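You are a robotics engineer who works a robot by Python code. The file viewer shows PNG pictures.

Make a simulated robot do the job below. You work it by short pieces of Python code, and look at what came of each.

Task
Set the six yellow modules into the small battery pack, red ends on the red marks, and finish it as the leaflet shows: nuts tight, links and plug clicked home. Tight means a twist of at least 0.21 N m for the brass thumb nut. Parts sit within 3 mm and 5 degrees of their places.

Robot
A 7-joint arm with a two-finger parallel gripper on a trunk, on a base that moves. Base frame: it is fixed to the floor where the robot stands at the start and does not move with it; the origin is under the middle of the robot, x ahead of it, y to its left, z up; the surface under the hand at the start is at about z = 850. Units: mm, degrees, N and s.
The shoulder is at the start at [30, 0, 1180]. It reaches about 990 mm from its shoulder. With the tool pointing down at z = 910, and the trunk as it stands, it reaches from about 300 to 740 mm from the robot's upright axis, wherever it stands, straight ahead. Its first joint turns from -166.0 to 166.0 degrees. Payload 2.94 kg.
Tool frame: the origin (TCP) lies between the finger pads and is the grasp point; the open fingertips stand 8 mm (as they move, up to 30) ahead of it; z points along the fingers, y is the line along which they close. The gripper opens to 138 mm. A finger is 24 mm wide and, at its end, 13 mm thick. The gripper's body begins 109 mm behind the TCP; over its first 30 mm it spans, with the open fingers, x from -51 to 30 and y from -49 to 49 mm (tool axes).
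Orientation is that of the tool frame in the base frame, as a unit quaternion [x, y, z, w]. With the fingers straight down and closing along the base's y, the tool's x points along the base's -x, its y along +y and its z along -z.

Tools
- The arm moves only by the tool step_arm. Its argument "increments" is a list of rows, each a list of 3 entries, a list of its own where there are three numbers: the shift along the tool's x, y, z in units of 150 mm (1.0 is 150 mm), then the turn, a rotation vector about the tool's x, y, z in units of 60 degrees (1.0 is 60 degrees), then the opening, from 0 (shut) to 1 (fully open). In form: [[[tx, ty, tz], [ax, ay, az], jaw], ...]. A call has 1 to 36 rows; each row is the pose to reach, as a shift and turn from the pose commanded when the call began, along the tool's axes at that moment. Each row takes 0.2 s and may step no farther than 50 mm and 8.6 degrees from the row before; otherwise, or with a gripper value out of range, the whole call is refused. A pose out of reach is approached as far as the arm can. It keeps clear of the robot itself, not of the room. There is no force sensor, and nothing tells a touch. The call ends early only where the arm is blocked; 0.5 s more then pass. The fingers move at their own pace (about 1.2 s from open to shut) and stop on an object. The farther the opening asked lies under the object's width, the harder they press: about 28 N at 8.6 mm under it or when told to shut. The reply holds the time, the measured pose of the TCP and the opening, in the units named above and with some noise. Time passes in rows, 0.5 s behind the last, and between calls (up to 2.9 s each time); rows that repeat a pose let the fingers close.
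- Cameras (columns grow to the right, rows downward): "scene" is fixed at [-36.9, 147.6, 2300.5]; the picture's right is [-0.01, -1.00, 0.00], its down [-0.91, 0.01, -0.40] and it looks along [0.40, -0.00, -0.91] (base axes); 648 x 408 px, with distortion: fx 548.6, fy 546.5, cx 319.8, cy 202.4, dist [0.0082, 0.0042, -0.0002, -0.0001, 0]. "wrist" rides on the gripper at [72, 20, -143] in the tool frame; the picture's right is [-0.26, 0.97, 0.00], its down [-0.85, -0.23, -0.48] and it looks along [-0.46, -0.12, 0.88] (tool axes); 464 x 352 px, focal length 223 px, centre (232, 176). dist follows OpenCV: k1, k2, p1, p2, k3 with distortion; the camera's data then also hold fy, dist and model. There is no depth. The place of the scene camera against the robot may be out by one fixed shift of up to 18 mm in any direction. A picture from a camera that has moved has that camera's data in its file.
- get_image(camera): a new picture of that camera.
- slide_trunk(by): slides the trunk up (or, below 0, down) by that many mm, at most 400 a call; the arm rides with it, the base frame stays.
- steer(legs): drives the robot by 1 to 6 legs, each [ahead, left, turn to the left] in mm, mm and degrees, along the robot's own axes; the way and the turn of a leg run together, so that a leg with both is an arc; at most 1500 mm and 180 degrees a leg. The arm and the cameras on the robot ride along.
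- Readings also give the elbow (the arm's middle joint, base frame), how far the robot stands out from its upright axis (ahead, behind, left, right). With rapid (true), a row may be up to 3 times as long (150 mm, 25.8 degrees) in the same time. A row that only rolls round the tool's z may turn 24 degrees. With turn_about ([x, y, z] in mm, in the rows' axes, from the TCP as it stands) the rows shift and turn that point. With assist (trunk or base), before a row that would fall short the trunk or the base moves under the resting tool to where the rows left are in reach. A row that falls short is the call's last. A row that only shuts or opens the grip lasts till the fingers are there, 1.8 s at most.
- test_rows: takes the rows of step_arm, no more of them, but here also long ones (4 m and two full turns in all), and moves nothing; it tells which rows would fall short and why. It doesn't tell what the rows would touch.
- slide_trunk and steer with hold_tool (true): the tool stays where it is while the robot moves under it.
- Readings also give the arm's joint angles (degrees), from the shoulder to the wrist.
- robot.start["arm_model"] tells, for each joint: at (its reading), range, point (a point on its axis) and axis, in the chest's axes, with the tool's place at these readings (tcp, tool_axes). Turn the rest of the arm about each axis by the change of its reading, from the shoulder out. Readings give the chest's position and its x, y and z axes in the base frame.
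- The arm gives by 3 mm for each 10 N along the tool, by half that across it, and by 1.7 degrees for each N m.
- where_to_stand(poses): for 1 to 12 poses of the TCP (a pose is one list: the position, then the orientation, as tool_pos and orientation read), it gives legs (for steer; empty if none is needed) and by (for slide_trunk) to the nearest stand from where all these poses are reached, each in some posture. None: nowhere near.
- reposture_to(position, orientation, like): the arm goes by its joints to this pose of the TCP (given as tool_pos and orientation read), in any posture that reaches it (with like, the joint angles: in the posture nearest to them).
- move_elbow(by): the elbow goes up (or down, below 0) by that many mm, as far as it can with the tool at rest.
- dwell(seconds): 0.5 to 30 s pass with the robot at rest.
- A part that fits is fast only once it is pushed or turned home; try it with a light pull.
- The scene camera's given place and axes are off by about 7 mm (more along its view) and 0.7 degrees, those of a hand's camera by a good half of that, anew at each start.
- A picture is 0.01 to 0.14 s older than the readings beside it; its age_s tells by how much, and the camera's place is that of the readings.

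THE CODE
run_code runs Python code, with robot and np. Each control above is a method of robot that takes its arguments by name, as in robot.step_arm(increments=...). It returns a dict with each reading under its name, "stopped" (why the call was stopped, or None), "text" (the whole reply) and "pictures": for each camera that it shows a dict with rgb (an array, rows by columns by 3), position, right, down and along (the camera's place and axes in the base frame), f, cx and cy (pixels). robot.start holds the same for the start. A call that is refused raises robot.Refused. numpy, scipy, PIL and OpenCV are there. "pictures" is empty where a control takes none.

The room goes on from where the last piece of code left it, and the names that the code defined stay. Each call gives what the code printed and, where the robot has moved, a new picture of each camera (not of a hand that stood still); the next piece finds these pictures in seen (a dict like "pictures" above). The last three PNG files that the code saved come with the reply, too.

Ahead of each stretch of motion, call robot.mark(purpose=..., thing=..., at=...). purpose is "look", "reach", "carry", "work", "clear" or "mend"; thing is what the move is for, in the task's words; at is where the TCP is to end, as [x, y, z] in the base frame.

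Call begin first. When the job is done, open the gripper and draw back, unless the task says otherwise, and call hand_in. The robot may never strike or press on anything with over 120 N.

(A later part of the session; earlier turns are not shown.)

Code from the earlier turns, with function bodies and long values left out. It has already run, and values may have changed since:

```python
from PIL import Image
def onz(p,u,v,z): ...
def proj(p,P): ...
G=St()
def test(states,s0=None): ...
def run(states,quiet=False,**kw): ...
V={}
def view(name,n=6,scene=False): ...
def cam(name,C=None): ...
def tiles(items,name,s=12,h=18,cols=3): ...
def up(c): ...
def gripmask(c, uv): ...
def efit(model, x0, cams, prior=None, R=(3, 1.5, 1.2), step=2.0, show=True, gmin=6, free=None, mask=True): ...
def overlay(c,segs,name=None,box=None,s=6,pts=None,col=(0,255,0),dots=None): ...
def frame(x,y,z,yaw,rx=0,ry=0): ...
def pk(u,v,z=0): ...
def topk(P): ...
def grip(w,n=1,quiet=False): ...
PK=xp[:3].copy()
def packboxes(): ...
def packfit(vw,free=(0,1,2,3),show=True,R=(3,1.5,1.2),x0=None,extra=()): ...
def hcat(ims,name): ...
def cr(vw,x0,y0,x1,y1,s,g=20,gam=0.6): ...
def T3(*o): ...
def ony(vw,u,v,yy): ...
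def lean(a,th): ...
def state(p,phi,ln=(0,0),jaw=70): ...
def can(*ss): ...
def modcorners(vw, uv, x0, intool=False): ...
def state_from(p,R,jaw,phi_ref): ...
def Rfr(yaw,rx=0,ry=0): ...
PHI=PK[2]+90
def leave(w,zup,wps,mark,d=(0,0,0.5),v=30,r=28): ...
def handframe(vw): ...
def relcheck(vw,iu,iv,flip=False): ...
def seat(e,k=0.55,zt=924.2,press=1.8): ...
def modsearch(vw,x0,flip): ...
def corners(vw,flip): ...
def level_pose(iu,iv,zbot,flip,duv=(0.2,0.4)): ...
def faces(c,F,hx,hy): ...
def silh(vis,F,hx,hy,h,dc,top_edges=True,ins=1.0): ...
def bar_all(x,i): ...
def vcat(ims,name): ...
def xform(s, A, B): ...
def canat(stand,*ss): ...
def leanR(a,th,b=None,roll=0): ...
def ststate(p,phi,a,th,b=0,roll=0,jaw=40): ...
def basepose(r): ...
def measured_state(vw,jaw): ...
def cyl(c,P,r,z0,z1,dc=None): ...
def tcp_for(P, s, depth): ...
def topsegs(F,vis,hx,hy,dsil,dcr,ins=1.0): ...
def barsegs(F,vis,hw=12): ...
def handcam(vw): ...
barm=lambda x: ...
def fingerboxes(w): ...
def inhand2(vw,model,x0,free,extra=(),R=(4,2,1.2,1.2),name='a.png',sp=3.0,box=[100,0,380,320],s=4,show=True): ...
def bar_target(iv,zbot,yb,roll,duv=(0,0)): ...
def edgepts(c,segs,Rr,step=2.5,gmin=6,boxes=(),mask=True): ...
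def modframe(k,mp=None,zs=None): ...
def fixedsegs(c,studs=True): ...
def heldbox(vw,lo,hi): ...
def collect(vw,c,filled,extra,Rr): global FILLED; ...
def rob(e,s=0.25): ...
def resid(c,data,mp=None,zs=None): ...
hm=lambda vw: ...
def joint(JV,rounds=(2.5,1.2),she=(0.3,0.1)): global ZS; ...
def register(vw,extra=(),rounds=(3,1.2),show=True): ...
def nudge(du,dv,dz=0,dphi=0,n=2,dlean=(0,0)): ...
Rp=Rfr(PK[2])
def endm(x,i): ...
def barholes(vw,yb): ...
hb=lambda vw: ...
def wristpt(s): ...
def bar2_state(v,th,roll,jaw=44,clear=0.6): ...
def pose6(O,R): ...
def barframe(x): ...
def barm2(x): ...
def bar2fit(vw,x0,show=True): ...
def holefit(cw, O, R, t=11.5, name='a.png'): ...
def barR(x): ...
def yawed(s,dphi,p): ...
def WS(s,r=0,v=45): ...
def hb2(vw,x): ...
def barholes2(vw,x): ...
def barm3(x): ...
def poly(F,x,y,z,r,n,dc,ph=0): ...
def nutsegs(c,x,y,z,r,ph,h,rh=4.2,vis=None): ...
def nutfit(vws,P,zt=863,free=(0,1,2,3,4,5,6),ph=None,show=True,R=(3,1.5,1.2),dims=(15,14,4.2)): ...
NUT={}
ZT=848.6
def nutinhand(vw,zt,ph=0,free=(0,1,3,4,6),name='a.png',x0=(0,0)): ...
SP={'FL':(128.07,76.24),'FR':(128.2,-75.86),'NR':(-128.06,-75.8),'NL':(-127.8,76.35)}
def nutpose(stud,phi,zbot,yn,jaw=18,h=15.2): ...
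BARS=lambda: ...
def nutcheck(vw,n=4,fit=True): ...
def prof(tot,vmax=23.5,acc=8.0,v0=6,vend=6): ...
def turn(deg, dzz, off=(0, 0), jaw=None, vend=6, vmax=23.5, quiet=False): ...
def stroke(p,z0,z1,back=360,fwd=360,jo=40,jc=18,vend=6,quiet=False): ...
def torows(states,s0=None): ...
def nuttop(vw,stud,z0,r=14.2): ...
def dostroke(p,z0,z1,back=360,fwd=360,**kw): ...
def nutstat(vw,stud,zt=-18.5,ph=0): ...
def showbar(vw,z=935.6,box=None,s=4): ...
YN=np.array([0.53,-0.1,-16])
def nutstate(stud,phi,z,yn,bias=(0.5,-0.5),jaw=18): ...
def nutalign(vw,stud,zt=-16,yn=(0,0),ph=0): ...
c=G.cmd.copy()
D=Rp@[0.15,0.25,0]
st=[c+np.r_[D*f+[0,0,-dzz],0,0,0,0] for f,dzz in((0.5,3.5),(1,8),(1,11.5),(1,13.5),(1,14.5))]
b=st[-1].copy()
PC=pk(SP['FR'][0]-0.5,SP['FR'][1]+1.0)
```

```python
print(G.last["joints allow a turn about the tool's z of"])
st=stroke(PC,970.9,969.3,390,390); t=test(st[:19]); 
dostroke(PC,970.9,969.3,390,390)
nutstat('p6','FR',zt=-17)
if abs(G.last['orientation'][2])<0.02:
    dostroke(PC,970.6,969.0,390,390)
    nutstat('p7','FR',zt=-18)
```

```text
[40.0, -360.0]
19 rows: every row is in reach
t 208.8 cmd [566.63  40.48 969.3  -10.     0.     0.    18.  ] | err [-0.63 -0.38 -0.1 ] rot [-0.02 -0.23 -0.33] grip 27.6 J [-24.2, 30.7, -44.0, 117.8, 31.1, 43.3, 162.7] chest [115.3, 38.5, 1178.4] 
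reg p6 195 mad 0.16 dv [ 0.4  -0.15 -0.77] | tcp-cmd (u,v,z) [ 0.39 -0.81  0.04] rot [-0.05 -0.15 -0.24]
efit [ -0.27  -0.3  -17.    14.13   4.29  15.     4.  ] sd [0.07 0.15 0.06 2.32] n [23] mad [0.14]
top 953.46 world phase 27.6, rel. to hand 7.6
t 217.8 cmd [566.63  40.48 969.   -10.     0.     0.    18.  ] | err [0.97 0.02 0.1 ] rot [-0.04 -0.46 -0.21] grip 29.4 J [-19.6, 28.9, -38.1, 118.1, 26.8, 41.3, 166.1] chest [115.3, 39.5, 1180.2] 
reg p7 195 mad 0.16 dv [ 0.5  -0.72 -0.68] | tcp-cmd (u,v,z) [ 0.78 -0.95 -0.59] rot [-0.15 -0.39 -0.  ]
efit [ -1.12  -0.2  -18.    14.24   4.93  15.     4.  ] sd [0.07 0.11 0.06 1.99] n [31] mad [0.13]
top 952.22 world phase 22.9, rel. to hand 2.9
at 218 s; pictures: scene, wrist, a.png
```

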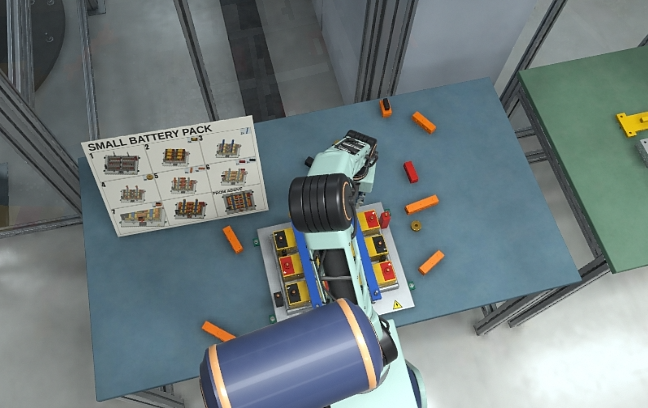

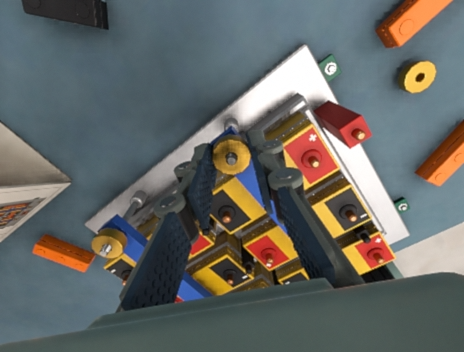

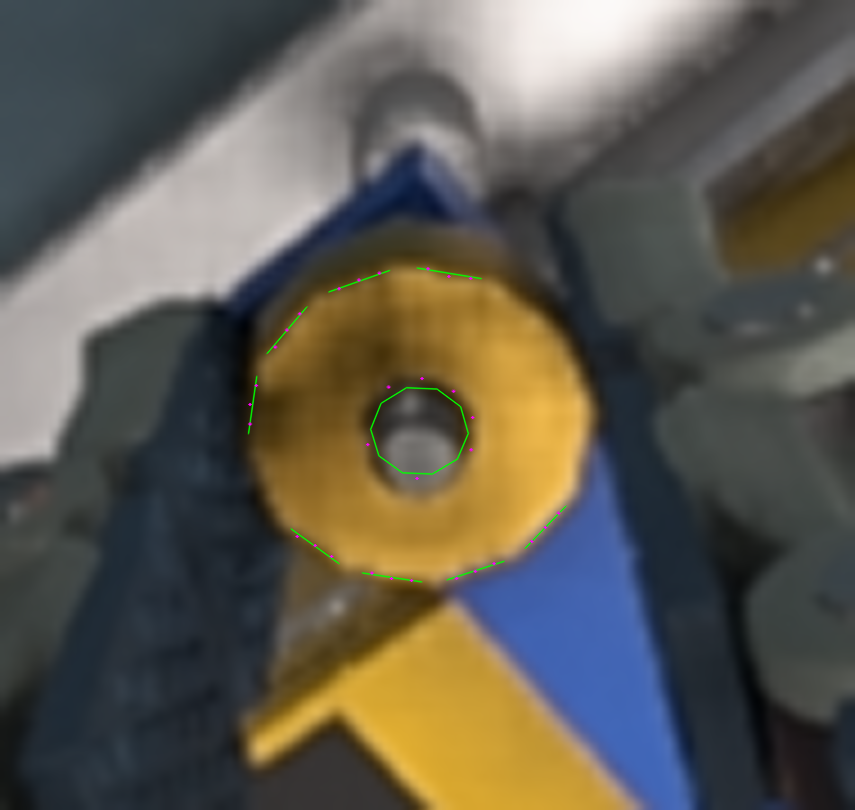

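```python
dostroke(PC,970.3,969.1,390,300)
nutstat('p8','FR',zt=-18.5,ph=4)
```

```text
t 226.1 cmd [566.63  40.48 969.1   80.     0.     0.    18.  ] | err [-0.03 -0.58  0.2 ] rot [ 0.15 -0.18 -0.3 ] grip 29.4 J [-0.2, 24.5, -14.8, 117.7, 10.1, 38.8, 90.6] chest [115.0, 39.3, 1179.4] 
reg p8 345 mad 0.12 dv [-0.25 -0.18  0.69] | tcp-cmd (u,v,z) [ 0.37 -0.22  0.31] rot [ 0.16 -0.15 -0.16]
efit [ -0.68  -0.12 -18.5   14.35   7.86  15.     4.  ] sd [0.06 0.08 0.05 1.8 ] n [34] mad [0.08]
top 951.07 world phase 27.8, rel. to hand 7.8
at 226 s; pictures: scene, wrist, a.png
```

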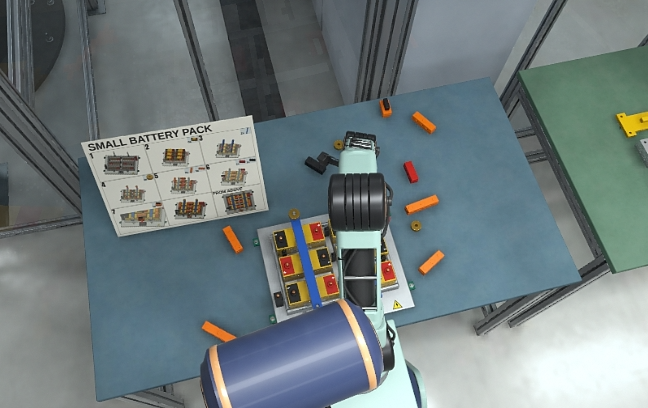

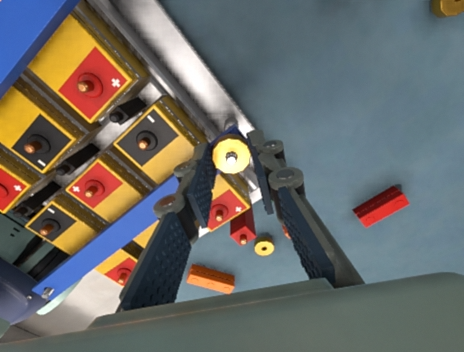

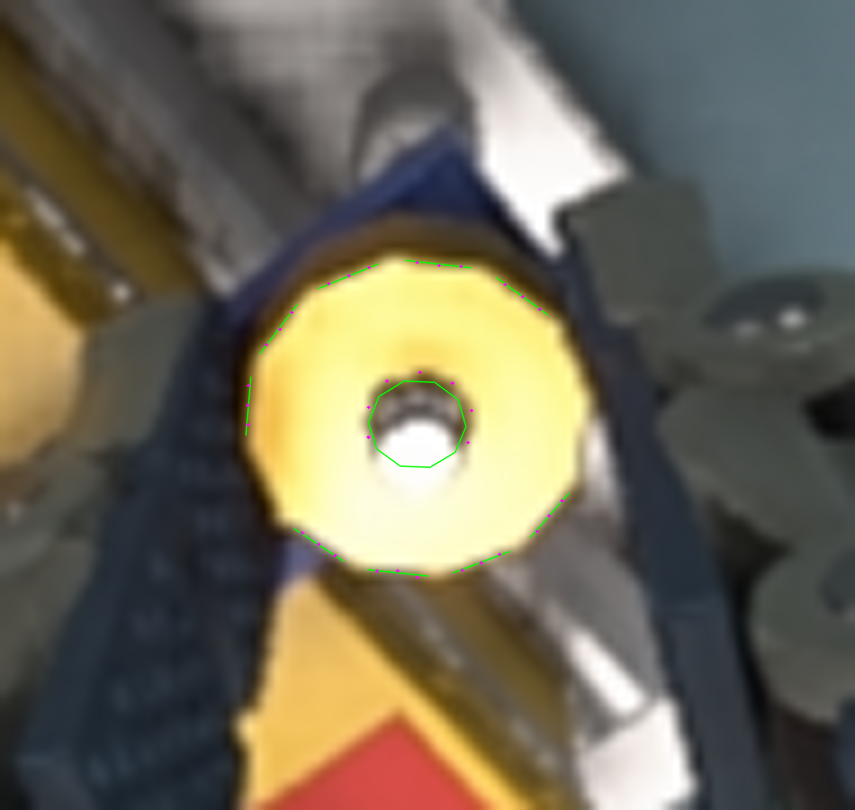

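```python
turn(70,-0.25,vend=4)
nutstat('p9','FR',zt=-18.5,ph=7); print(G.last["joints allow a turn about the tool's z of"])
```

```text
t 227.4 cmd [566.63  40.48 968.85  10.     0.     0.    18.  ] | err [1.37 0.22 0.85] rot [-0.21 -0.25 -0.02] grip 27.4 J [-14.7, 27.3, -32.1, 117.6, 21.7, 40.6, 150.5] chest [115.3, 39.3, 1179.4] 
reg p9 164 mad 0.21 dv [-0.47 -0.28  1.5 ] | tcp-cmd (u,v,z) [ 1.86 -0.58  0.16] rot [-0.2  -0.17  0.06]
efit [ -1.37  -0.37 -18.5   14.36   5.9   15.     4.  ] sd [0.08 0.14 0.07 2.37] n [28] mad [0.25]
top 950.72 world phase 2.9, rel. to hand -7.1
[60.0, -360.0]
at 227 s; pictures: scene, wrist, a.png
```

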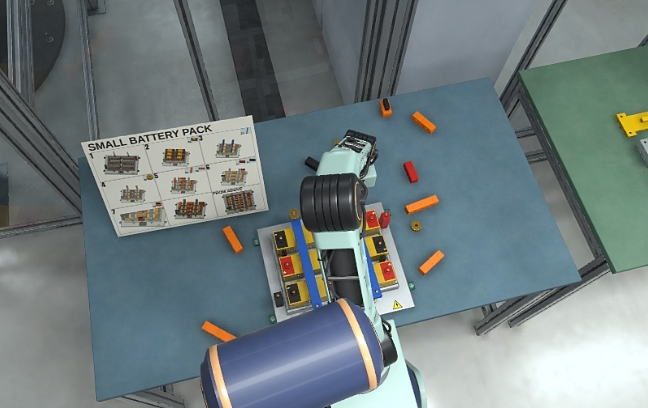

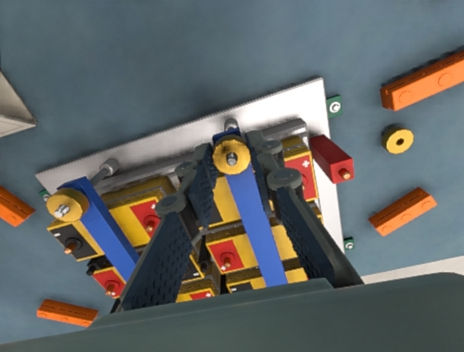

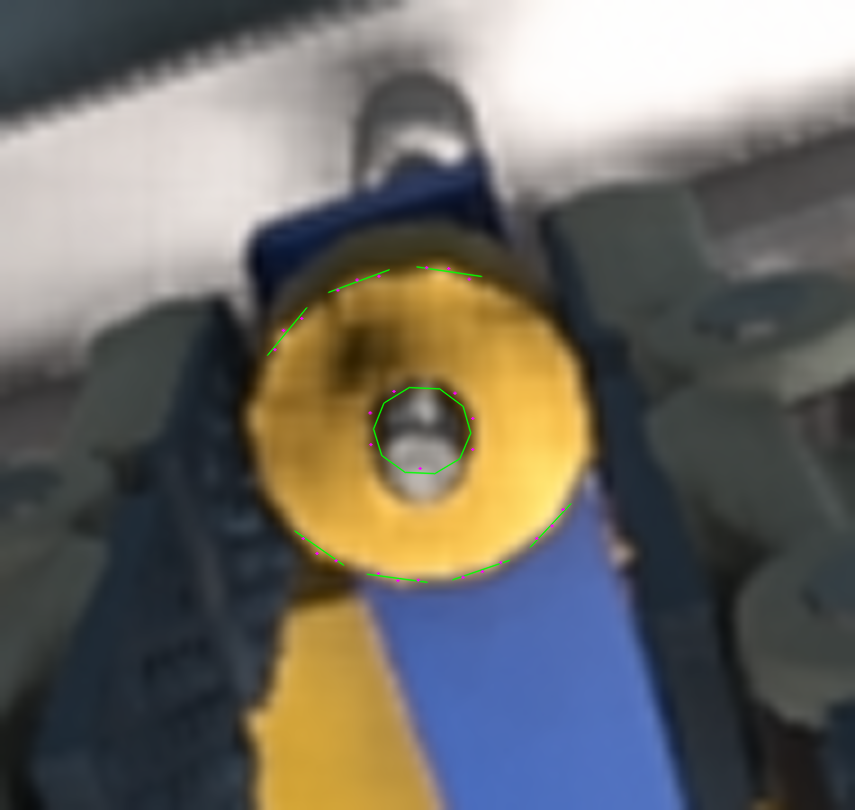

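```python
y=nutinhand('p9',-18.5,x0=(-1,-0.3),ph=-7,free=(0,1,3,4),name=None)
turn(12,0,vmax=4.5,vend=3)
nutstat('p10','FR',zt=-18.5,ph=0); print(G.last["joints allow a turn about the tool's z of"])
```

```text
efit [ -1.48  -0.27 -18.5   14.18  -8.03  15.     4.  ] sd [0.07 0.11 0.06 2.05] n [28] mad [0.1]
t 228.3 cmd [566.63  40.48 968.85  -2.     0.     0.    18.  ] | err [1.47 0.02 0.85] rot [-0.12 -0.11  0.17] grip 27.4 J [-15.8, 27.7, -33.3, 117.6, 22.6, 40.8, 161.7] chest [115.2, 39.3, 1179.8] 
reg p10 163 mad 0.18 dv [ 0.48 -0.89  0.08] | tcp-cmd (u,v,z) [ 1.95 -1.07  0.13] rot [-0.13 -0.11  0.21]
efit [ -1.46  -0.34 -18.5   14.12  -6.55  15.     4.  ] sd [0.07 0.15 0.07 2.3 ] n [25] mad [0.16]
top 950.47 world phase 19.6, rel. to hand -8.4
[40.0, -360.0]
at 228 s; pictures: scene, wrist, a.png
```

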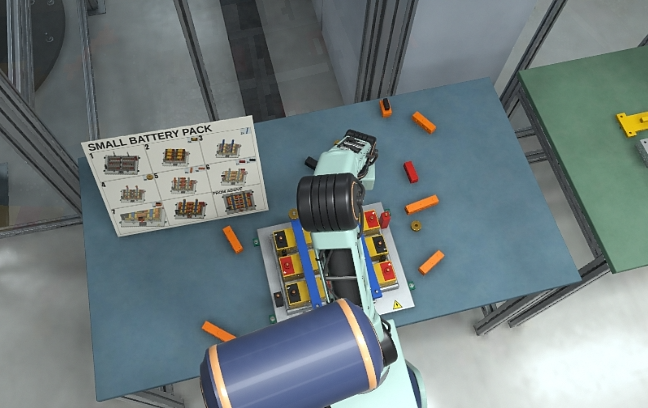

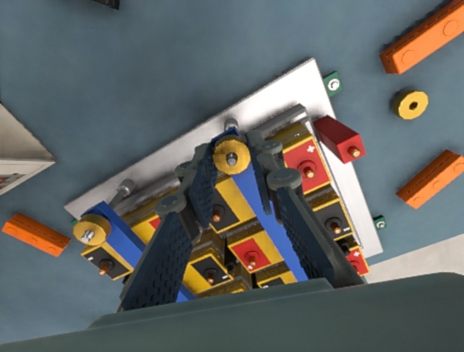

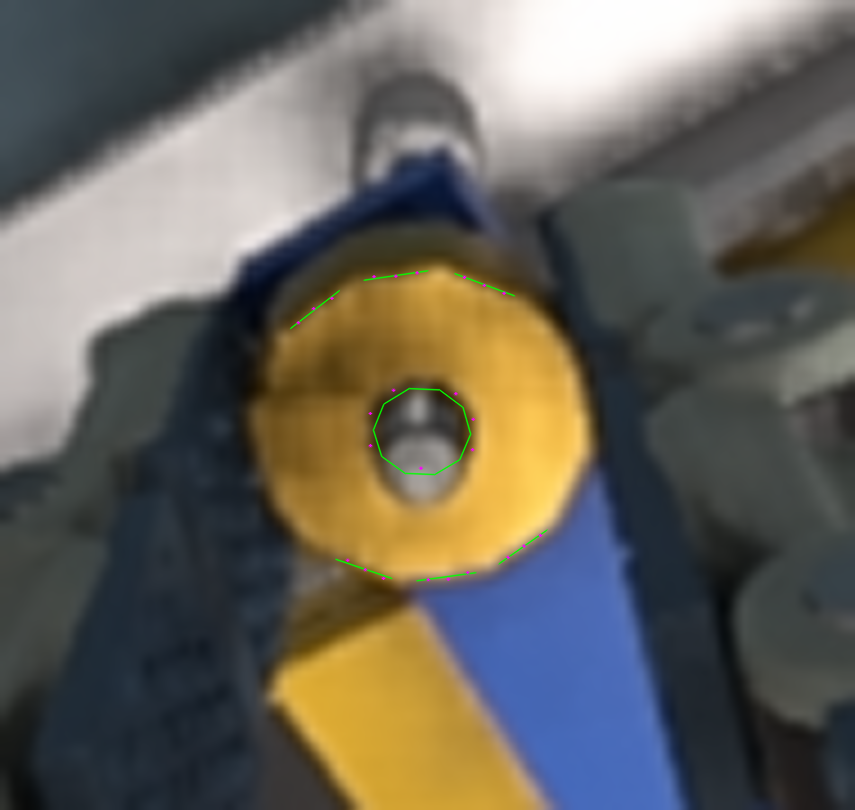

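```python
turn(22,0,vmax=7,vend=3)
nutstat('p11','FR',zt=-18.5,ph=-6); print(G.last["joints allow a turn about the tool's z of"])
```

```text
t 229.4 cmd [566.63  40.48 968.85 -24.     0.     0.    18.  ] | err [ 1.37 -0.28  0.75] rot [-0.14 -0.09  0.21] grip 27.4 J [-28.0, 33.1, -49.1, 117.6, 35.4, 45.0, 172.6] chest [115.3, 39.3, 1179.5] 
reg p11 253 mad 0.11 dv [0.49 0.89 0.38] | tcp-cmd (u,v,z) [ 1.58 -1.78 -0.03] rot [-0.12 -0.17  0.32]
efit [ -1.42  -0.33 -18.5   14.15  -7.81  15.     4.  ] sd [0.07 0.11 0.06 2.13] n [29] mad [0.15]
top 950.47 world phase 26.6, rel. to hand -9.4
[20.0, -360.0]
at 229 s; pictures: scene, wrist, a.png
```

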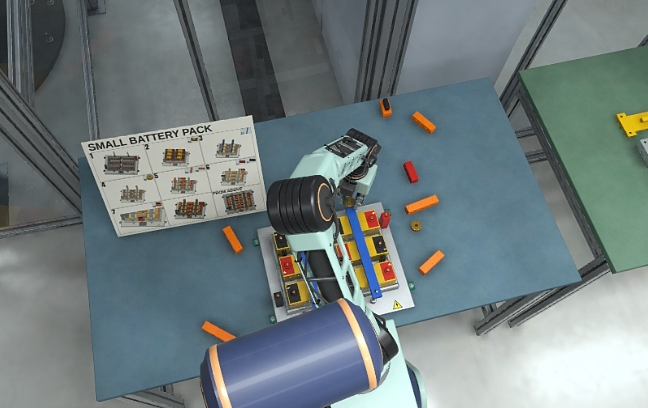

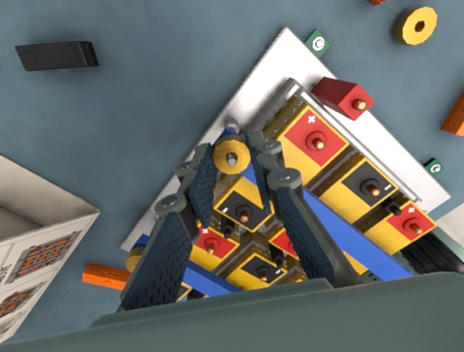

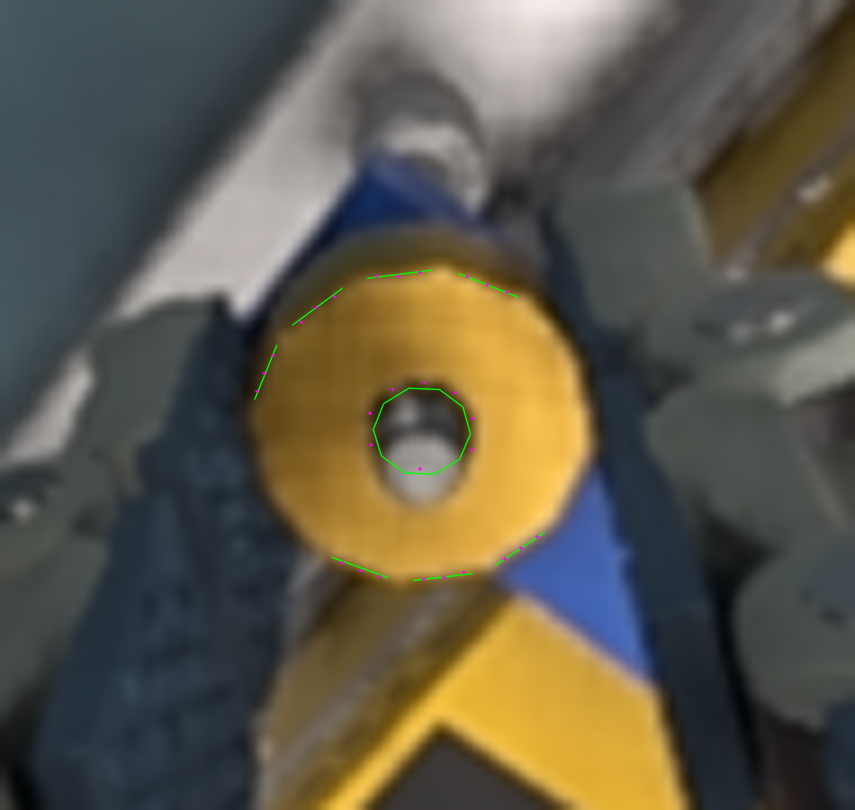

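```python
turn(10,0,vmax=6,vend=3)
nutstat('p12','FR',zt=-18.5,ph=-6)
robot.mark(purpose='clear',thing='brass thumb nut',at=[float(PC[0]),float(PC[1]),1020.])
grip(44)
nutstat('p13','FR',zt=-18.5,ph=-6)
```

```text
t 230.0 cmd [566.63  40.48 968.85 -34.     0.     0.    18.  ] | err [ 1.67 -0.38 -0.65] rot [-0.29 -0.15  0.54] grip 27.4 J [-36.8, 41.0, -62.3, 117.8, 47.9, 51.3, 172.2] chest [115.5, 39.6, 1180.1] 
reg p12 256 mad 0.14 dv [-0.15 -1.68  0.08] | tcp-cmd (u,v,z) [ 1.52 -1.93 -0.09] rot [-0.2  -0.32  0.73]
efit [ -1.38  -0.34 -18.5   14.18  -8.04  15.     4.  ] sd [0.07 0.11 0.06 2.07] n [28] mad [0.14]
top 950.07 world phase 16.7, rel. to hand -9.3
t 230.8 cmd [566.63  40.48 968.85 -34.     0.     0.    44.  ] | err [0.27 0.42 0.35] rot [-0.18 -0.19 -0.08] grip 43.9 J [-37.0, 41.1, -62.4, 117.8, 48.0, 51.4, 172.9] chest [115.0, 39.4, 1180.1] 
reg p13 272 mad 0.14 dv [-1.17 -1.27  0.6 ] | tcp-cmd (u,v,z) [ 1.06 -1.19 -0.11] rot [-0.17 -0.27 -0.05]
efit [ -0.58  -0.55 -18.5   14.15  -7.66  15.     4.  ] sd [0.07 0.08 0.05 1.82] n [41] mad [0.21]
top 950.17 world phase 19.2, rel. to hand -6.8
at 231 s; pictures: scene, wrist, a.png
```

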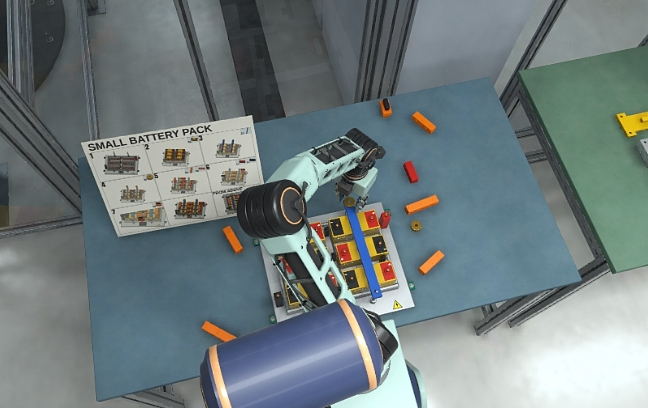

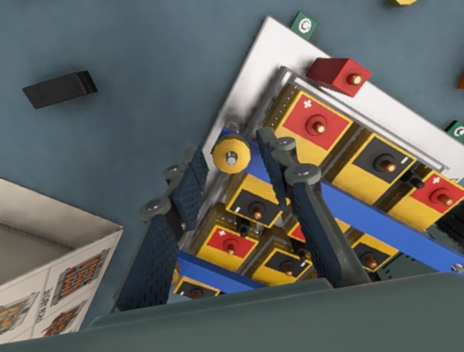

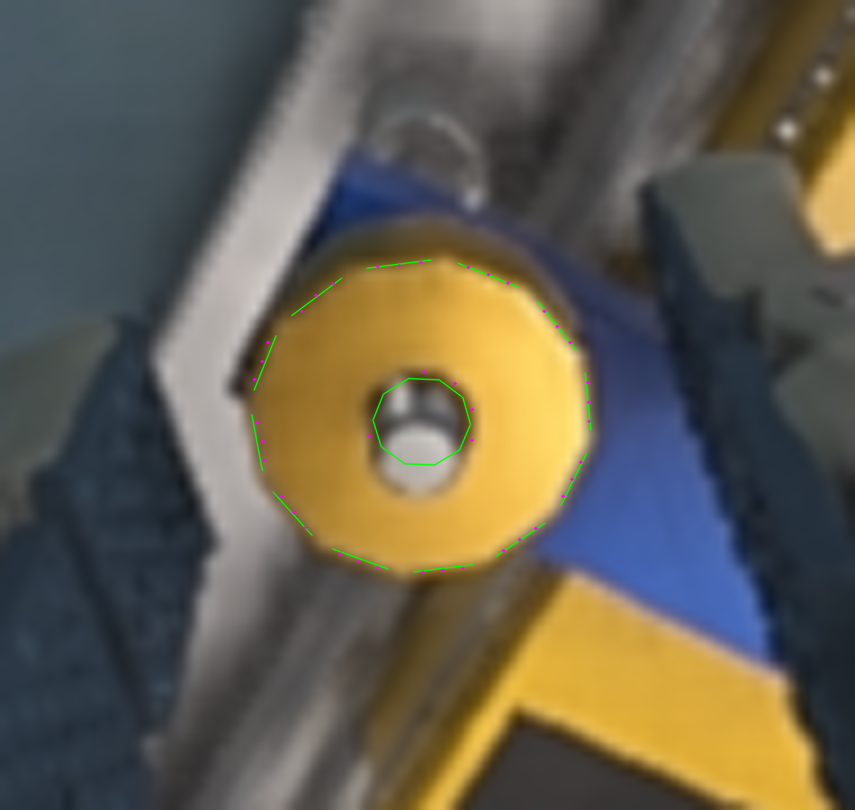

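```python
LK={'s1':(129,250),'s2':(-64,-261),'s3':(367,-381),'l1':(-117,328),'l2':(106,-290),'red':(215,-291),'blk':(299,-25),'plug':(443,-280)}
def seenby(P,marg=15):
    out=[]
    for k,p in V.items():
        if k.startswith('S') or 'cmd' not in p: continue
        try: c=cam(k)
        except Exception as e: continue
        d=(P-c['position'])@c['along']
        if d<20: continue
        uv=proj(c,[P])
        if marg<uv[0,0]<464-marg and marg<uv[0,1]<275 and not gripmask(c,uv)[0]: out.append((round(float(np.linalg.norm(P-c['position']))),k,uv[0].round()))
    return sorted(out,key=lambda a:a[0])
for k,(u,v) in LK.items():
    print(k,[(a,b,tuple(c.astype(int).tolist())) for a,b,c in seenby(pk(u,v,865))[:12]])
print([ (a,b,tuple(c.astype(int).tolist())) for a,b,c in seenby(pk(-141,0,880))[:12]])
```

```text
s1 [(287, 'n10', (393, 27)), (301, 'h5', (428, 214)), (311, 'n15', (81, 147)), (321, 'n18', (106, 185)), (322, 'h4', (409, 212)), (327, 'n12', (117, 194)), (327, 'n13', (118, 194)), (327, 'n14', (117, 195)), (328, 'n11', (118, 196)), (329, 'n9', (119, 195)), (329, 'n19', (132, 209)), (330, 'h3', (404, 210))]
s2 [(304, 'g7', (31, 115)), (325, 'g6', (51, 110)), (330, 'g4', (56, 111)), (330, 'g5', (54, 109)), (331, 'g2', (57, 109)), (333, 'g3', (57, 111)), (352, 'e2', (221, 260)), (366, 'e_pre', (26, 110)), (381, 'p10', (434, 183)), (383, 'p3', (444, 150)), (389, 'p2', (437, 147)), (391, 'p9', (403, 215))]
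s3 [(289, 'e1', (263, 254)), (334, 'e0', (279, 199))]
l1 [(309, 'b1', (228, 273)), (342, 'b0', (226, 243)), (432, 'w1', (135, 52))]
l2 [(280, 'e_pre', (158, 58)), (313, 'p10', (445, 31)), (322, 'p9', (439, 81)), (359, 'e1', (26, 241)), (366, 'g7', (97, 243)), (380, 'e0', (85, 192)), (384, 'g6', (107, 229)), (388, 'g4', (110, 227)), (388, 'g5', (109, 226)), (389, 'g2', (110, 226)), (391, 'g3', (111, 226))]
red [(231, 'f1', (358, 133)), (276, 'f0', (334, 116)), (295, 'd1', (237, 258)), (325, 'd0', (236, 229)), (365, 'p8', (380, 209)), (743, 'w0', (125, 260))]
blk [(209, 'g1', (33, 149)), (232, 'g0', (69, 134)), (289, 'h2', (143, 149)), (293, 'p11', (58, 59)), (300, 'p12', (60, 91)), (301, 'p13', (60, 93)), (338, 'n16', (91, 191)), (365, 'n10', (234, 251)), (405, 'a1', (407, 153)), (642, 'w0', (221, 247))]
plug [(300, 'e0', (326, 118)), (333, 'd1', (437, 212)), (361, 'd0', (409, 187)), (496, 'c0', (26, 265))]
[(204, 'f5', (130, 96)), (209, 'f3', (132, 93)), (225, 'f4', (140, 92)), (236, 'f2', (145, 88)), (247, 'e3', (39, 101)), (266, 'e2', (61, 96)), (288, 'b2', (199, 213)), (324, 'h5', (137, 32)), (325, 'c2', (16, 130)), (340, 'a2', (78, 260)), (343, 'h4', (147, 46)), (351, 'h3', (151, 51))]
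at 231 s; pictures: none, as the robot has not moved
```

```python
tiles([('h5',425,214),('n15',81,147),('g7',33,115),('p3',432,150),('e1',263,254),('b1',228,273),('e_pre',158,58),('f1',358,133),('d1',237,258),('g0',69,134),('h2',143,149),('p12',60,91)],'a.png',s=5,h=48,cols=4)
tiles([('e0',326,118),('d1',430,212),('d0',409,187),('f5',130,96),('f2',145,88),('e2',61,96),('b2',199,213),('h5',137,45)],'b.png',s=5,h=48,cols=4)
```

```text
at 231 s; pictures: a.png, b.png
```

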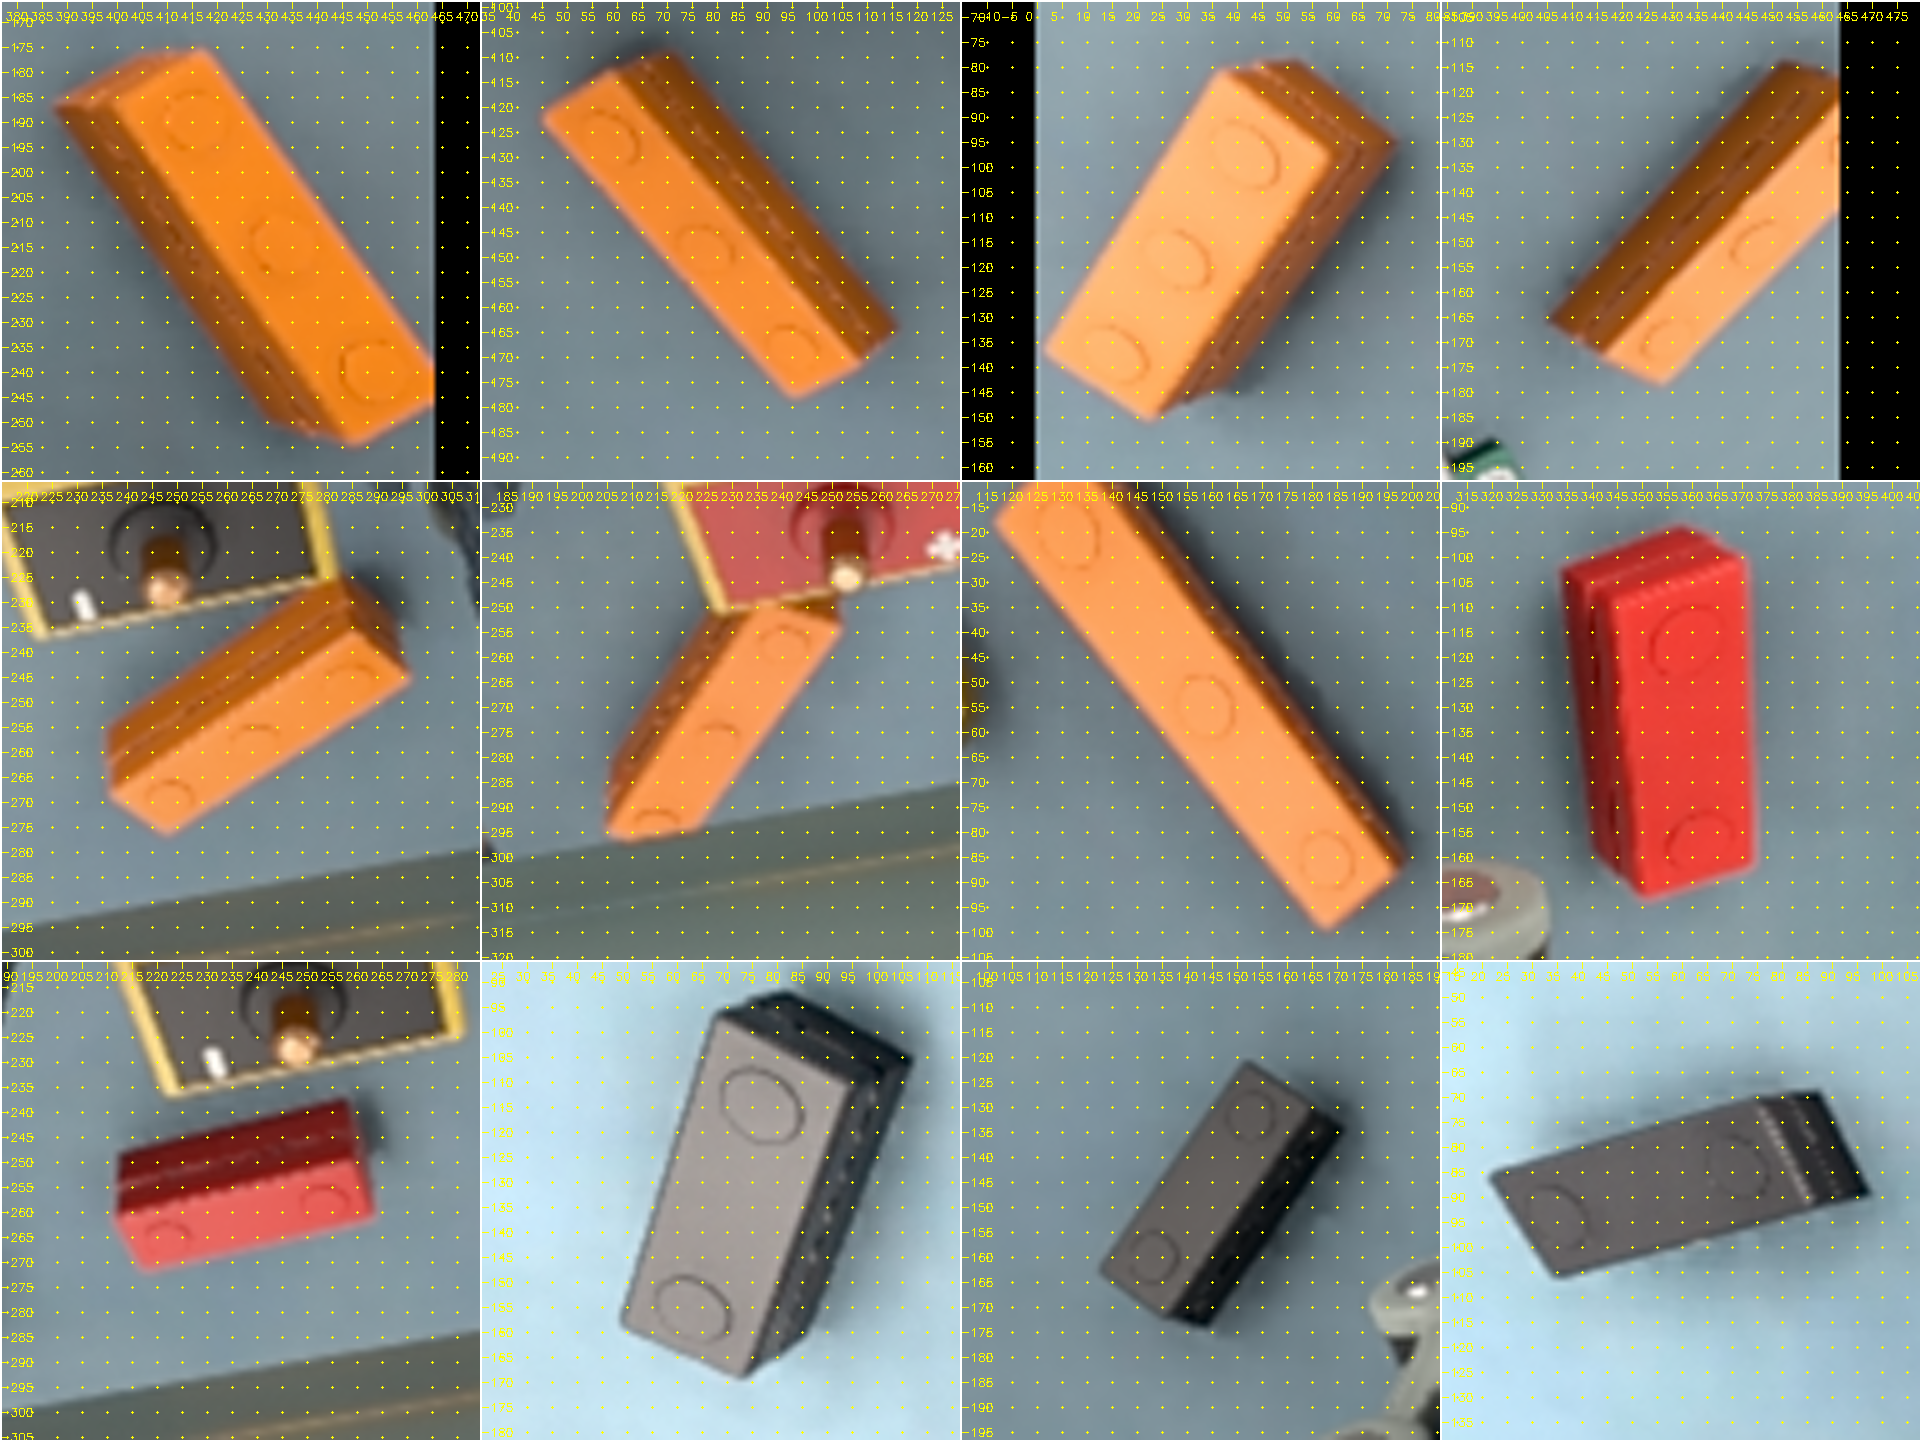

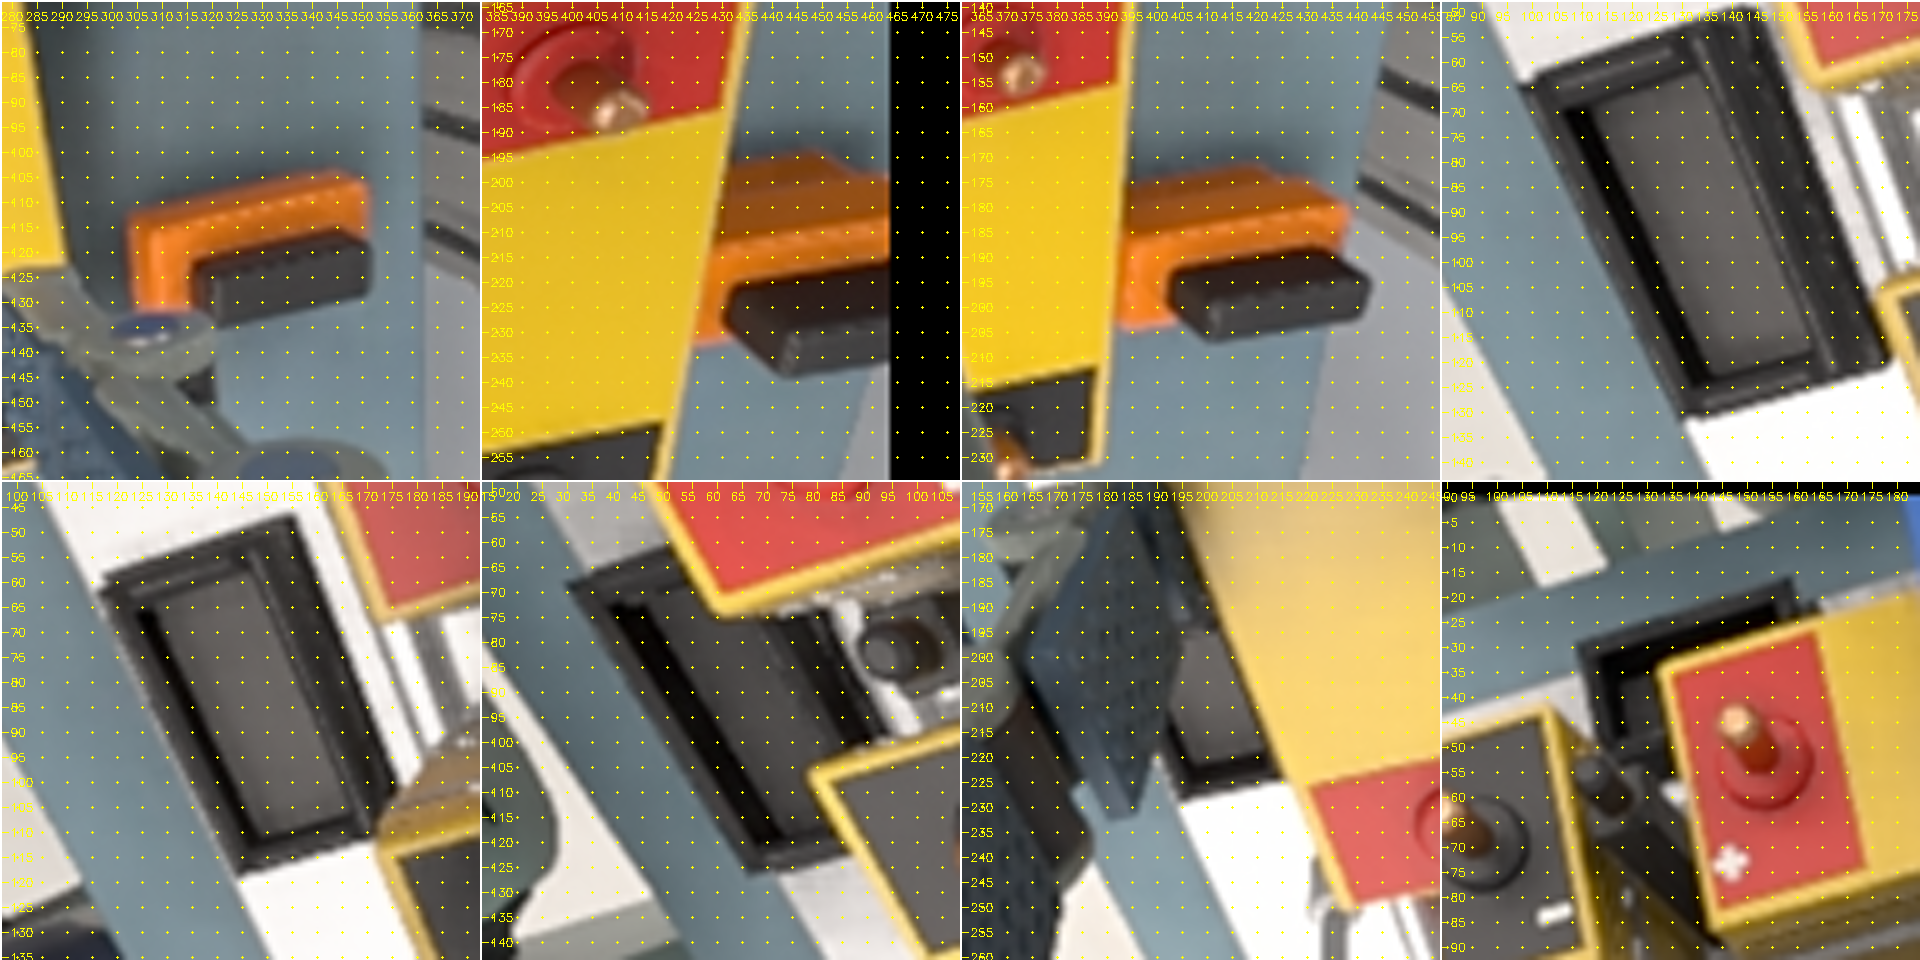

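```python
view('p14',6,True); cS=cam('Sp14')
ends={'s1':((227,229),(238,250)),'l1':((205,326),(222,334)),'s2':((421,270),(442,253)),'l2':((407,209),(438,200)),'s3':((415,115),(433,130)),'red':((407,163),(412,181)),'blk':((307,160),(324,170))}
COL={'s':np.array([1,.15,-.7]),'l':np.array([1,.15,-.7]),'r':np.array([1,-.8,-.8]),'b':-np.array([.5,.8,1.])}
def linksegs(c,x,vis,col,h=None,top=True):
    F=frame(x[0],x[1],x[2],x[3]); h=x[2]-ZT if h is None else h
    return silh(vis,F,x[4],x[5],h,col,top_edges=top,ins=1.5)
def linkfit(k,vws,x0,free=(0,1,2,3,4,5),R=(5,3,1.5,1.2),show=True):
    cs=[cam(v) for v in vws]; x0=np.array(x0,float); vs=[faces(c,frame(*x0[:4]),x0[4],x0[5]) for c in cs]
    md=lambda x,i:linksegs(cs[i],x,vs[i],COL[k[0]])
    x=efit(md,x0,cs,R=R,free=free,step=1.5,show=show); G.ims=[overlay(cs[i],md(x,i),s=4) for i in range(len(cs))]; return x
VW={'s1':['h5','n15','n12','n18','p0','p1','n16'],'s2':['g7','g2','p10','p9','p3'],'s3':['e1','e0'],'l1':['b1','b0','n15','p9','p10'],'l2':['e_pre','g7','e0','g2','p9','p2'],'red':['f1','f0','d1','p8','n10'],'blk':['g0','h2','p12','n16','n17','n10']}
HX={'s1':38,'s2':38,'s3':38,'l1':47,'l2':47,'red':30,'blk':30}
LX={}; rows=[]
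for k in VW:
    a,b=[onz(cS,*e,869) for e in ends[k]]; yaw=np.degrees(np.arctan2(*(b-a)[1::-1])); P=pk(*LK[k]) if k=='l1' else (a+b)/2
    x=linkfit(k,VW[k][:2],[P[0],P[1],868,yaw,HX[k],10.5],free=(0,1,3),R=(9,6,4,3),show=False)
    x=linkfit(k,VW[k],x); LX[k]=x; print(k,'pk',topk(x[:3]),'yaw rel',x[3]-PK[2]); hcat(G.ims,'t.jpg'); rows.append(np.array(Image.open('t.jpg')))
vcat(rows,'a.png')
```

```text
efit [ 494.28  357.99  869.01 -149.44   38.81   10.88] sd [0.04 0.05 0.07 0.07 0.04 0.03] n [149, 139, 106, 135, 26, 0, 49] mad [0.13, 0.46, 0.15, 0.12, 0.46, None, 0.42]
s1 pk [129.08 250.79 869.01] yaw rel -162.5218788798528
efit [ 423.48 -182.88  870.42  -48.86   38.33   10.64] sd [0.04 0.05 0.05 0.05 0.06 0.02] n [161, 147, 120, 90, 110] mad [0.19, 0.09, 0.24, 0.44, 0.12]
s2 pk [ -62.28 -260.03  870.42] yaw rel -61.939262947237175
efit [1651.02  274.55  868.95 -137.94  933.89   -0.  ] sd [0. 0. 0. 0. 0. 0.] n [0, 0] mad [None, None]
s3 pk [1236.93  -92.28  868.95] yaw rel -151.01864767825026
efit [ 236.22  378.44  869.59 -118.34   47.4    10.87] sd [0.08 0.18 0.15 0.09 0.16 0.04] n [102, 117, 6, 27, 0] mad [0.13, 0.13, 0.25, 0.71, None]
l1 pk [-117.65  329.11  869.59] yaw rel -131.4182069406351
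efit [ 596.51 -173.48  868.83  -68.26   47.58   11.23] sd [0.03 0.06 0.05 0.06 0.06 0.03] n [107, 109, 126, 105, 101, 61] mad [0.76, 0.13, 0.48, 0.12, 0.31, 0.27]
l2 pk [ 108.38 -290.03  868.83] yaw rel -81.34102488081227
efit [ 701.89 -150.91  869.33 -163.87   30.41   10.49] sd [0.06 0.03 0.05 0.08 0.06 0.02] n [154, 104, 105, 63, 46] mad [0.17, 0.17, 0.28, 0.38, 0.22]
red pk [ 216.14 -291.9   869.33] yaw rel -176.94985316463521
efit [ 725.45  127.99  868.95 -124.97   30.59   10.06] sd [0.03 0.04 0.05 0.07 0.04 0.02] n [110, 76, 70, 104, 34, 77] mad [0.08, 0.9, 0.1, 0.33, 0.33, 0.3]
blk pk [302.21 -25.57 868.95] yaw rel -138.0513646507194
at 231 s; pictures: none, as the robot has not moved
```

```python
a,b=[onz(cS,*e,869) for e in ends['s3']]; P=(a+b)/2
x=linkfit('s3',['Sp14'],[P[0],P[1],869.2,np.degrees(np.arctan2(*(b-a)[1::-1])),38.5,10.75],free=(0,1,3),R=(2.5,1.5,1.2)); LX['s3']=x; print(topk(x[:3])); im=[overlay(cS,linksegs(cS,x,[0]*4,None),s=10)]
for v in('e0','e1'): im.append(overlay(cam(v),linksegs(cam(v),x,[0]*4,None),s=5))
hcat(im,'a.png')
def okat(stand,s):
    t=canat(stand,s); return 'ok' if 'every row' in t else ('alt' if 'another posture of the arm reaches' in t else 'NO')
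def nearphi(yaw,az,pref=0):
    c=[yaw+180*k for k in range(-4,5)]; return min(c,key=lambda p:abs(180+az-p-pref))
def job(stand):
    out={}
    def add(n,P,yaw,z):
        az=np.degrees(np.arctan2(P[1]-stand[1],P[0]-stand[0])); out[n]=(state([P[0],P[1],z],nearphi(yaw,az),jaw=40),np.hypot(*(np.array(P[:2])-stand[:2])))
    for k,x in LX.items(): add(k,x,x[3],882)
    add('n3',NUT[3],0,880.5); add('n4',NUT[4],0,880.5); add('NR',pk(*SP['NR']),0,970); add('NL',pk(*SP['NL']),0,970)
    add('sock',pk(-141,0),PHI,920); add('plug',pk(443,-280),13,905); add('Lr',pk(-37,-124.5),13,957)
    return out
for uv in((-320,-320),(-330,-330),(-345,-330),(-345,-300),(-360,-340)):
    for hd in(13,40):
        S=np.r_[pk(*uv)[:2],hd]; print(uv,hd,' '.join('%s:%d%s'%(n,r,'' if okat(S,s)=='ok' else '('+okat(S,s)+')') for n,(s,r) in job(S).items()))
```

```text
efit [ 871.58 -203.52  869.2  -136.55   38.5    10.75] sd [0.29 0.28 0.48] n [54] mad [0.07]
[ 369.52 -381.55  869.2 ]
(-320, -320) 13 s1:726 s2:264(NO) s3:692 l1:679 l2:429 red:536 blk:688 n3:704 n4:375 NR:310(alt) NL:440 sock:366 plug:764(NO) Lr:343
(-320, -320) 40 s1:726 s2:264(NO) s3:692 l1:679 l2:429 red:536 blk:688 n3:704 n4:375 NR:310 NL:440 sock:366 plug:764(NO) Lr:343
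(-330, -330) 13 s1:740(NO) s2:276(NO) s3:701 l1:692 l2:440 red:547 blk:701 n3:717 n4:387 NR:324(alt) NL:453 sock:380 plug:774(NO) Lr:357
(-330, -330) 40 s1:740 s2:276(NO) s3:701 l1:692 l2:440 red:547 blk:701 n3:717 n4:387 NR:324 NL:453 sock:380 plug:774(NO) Lr:357
(-345, -330) 13 s1:749(NO) s2:291(NO) s3:716 l1:697 l2:455 red:562 blk:715 n3:731 n4:402 NR:334 NL:460 sock:387 plug:789(NO) Lr:370
(-345, -330) 40 s1:749(NO) s2:291(NO) s3:716 l1:697 l2:455 red:562 blk:715 n3:731 n4:402 NR:334 NL:460 sock:387 plug:789(NO) Lr:370
(-345, -300) 13 s1:726 s2:285(NO) s3:719 l1:668 l2:453 red:561 blk:702 n3:723 n4:397 NR:311(alt) NL:434 sock:362 plug:788(NO) Lr:354
(-345, -300) 40 s1:726 s2:285(NO) s3:719 l1:668 l2:453 red:561 blk:702 n3:723 n4:397 NR:311 NL:434 sock:362 plug:788(NO) Lr:354
(-360, -340) 13 s1:766(NO) s2:308 s3:730 l1:711 l2:471 red:578 blk:733 n3:749(NO) n4:418 NR:351 NL:476 sock:404 plug:805(NO) Lr:388
(-360, -340) 40 s1:766(NO) s2:308 s3:730 l1:711 l2:471 red:578 blk:733 n3:749(NO) n4:418 NR:351 NL:476 sock:404 plug:805(NO) Lr:388
at 231 s; pictures: scene, wrist, a.png
```

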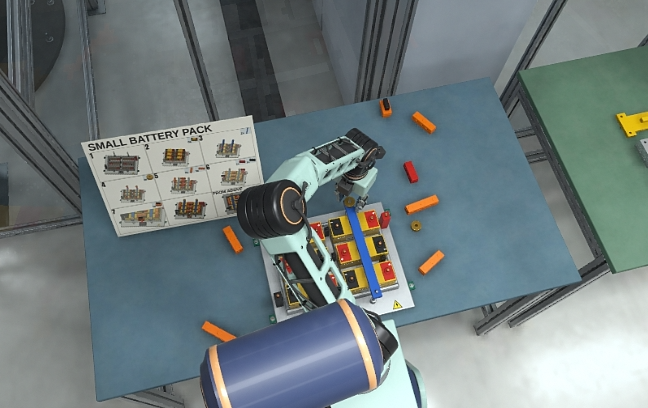

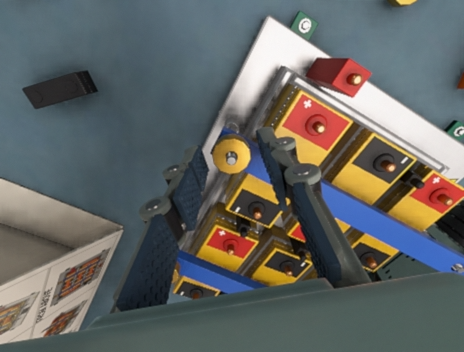

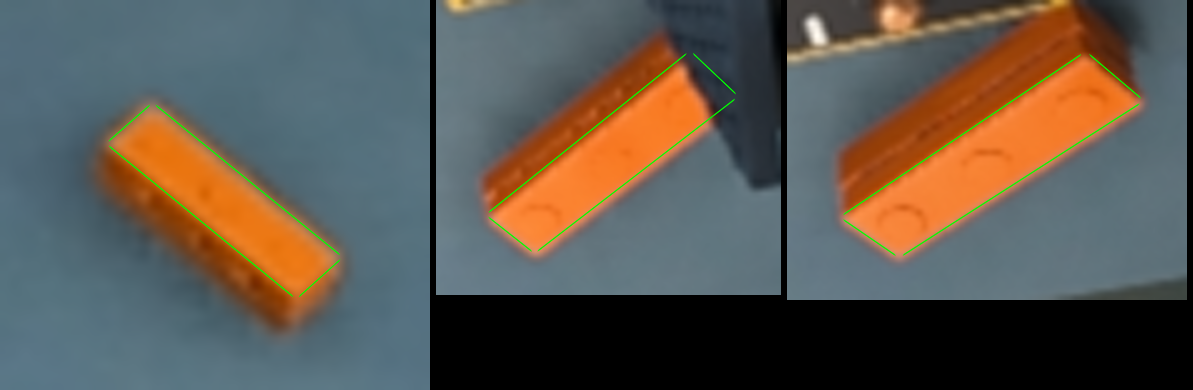

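```python
def limit(stand,P,yaw,z,sign):
    # how far P may be moved radially (sign=+1 out, -1 in) and still be reached
    d=np.array(P[:2])-stand[:2]; az=np.degrees(np.arctan2(d[1],d[0])); d=d/np.linalg.norm(d); lo,hi=-48,48
    for i in range(6):
        m=(lo+hi)/2; s=state([*(np.array(P[:2])+sign*m*d),z],nearphi(yaw,az),jaw=40)
        if okat(stand,s)!='NO': lo=m
        else: hi=m
    return lo
for uv in((-340,-325),(-350,-330)):
    for hd in(13,45,65,90):
        S=np.r_[pk(*uv)[:2],hd]
        print(uv,hd,'s2',limit(S,LX['s2'],LX['s2'][3],883,-1),'s1',limit(S,LX['s1'],LX['s1'][3],883,1),'s3',limit(S,LX['s3'],LX['s3'][3],883,1),'blk',limit(S,LX['blk'],LX['blk'][3],883,1),'NR',limit(S,pk(*SP['NR']),0,970,-1))
S=np.r_[pk(-340,-325)[:2],45]; print(canat(S,job(S)['s2'][0]))
```

```text
(-340, -325) 13 s2 -7.5 s1 -10.5 s3 33.0 blk 33.0 NR 46.5
(-340, -325) 45 s2 -7.5 s1 0.0 s3 27.0 blk 36.0 NR 42.0
(-340, -325) 65 s2 -3.0 s1 3.0 s3 21.0 blk 34.5 NR 40.5
(-340, -325) 90 s2 6.0 s1 0.0 s3 9.0 blk 25.5 NR 43.5
(-350, -330) 13 s2 3.0 s1 -21.0 s3 24.0 blk 21.0 NR 46.5
(-350, -330) 45 s2 3.0 s1 -10.5 s3 18.0 blk 25.5 NR 46.5
(-350, -330) 65 s2 7.5 s1 -9.0 s3 12.0 blk 24.0 NR 46.5
(-350, -330) 90 s2 16.5 s1 -10.5 s3 -1.5 blk 13.5 NR 46.5
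would fall short: row 1 (row 1: joint 4 at its end (1 is at the shoulder); short by 11.0 mm and 8.0 degrees; the last pose is in reach with the trunk moved by 50.0 mm; with assist the robot looks for a place from which the rows are in reach)
at 231 s; pictures: scene, wrist
```

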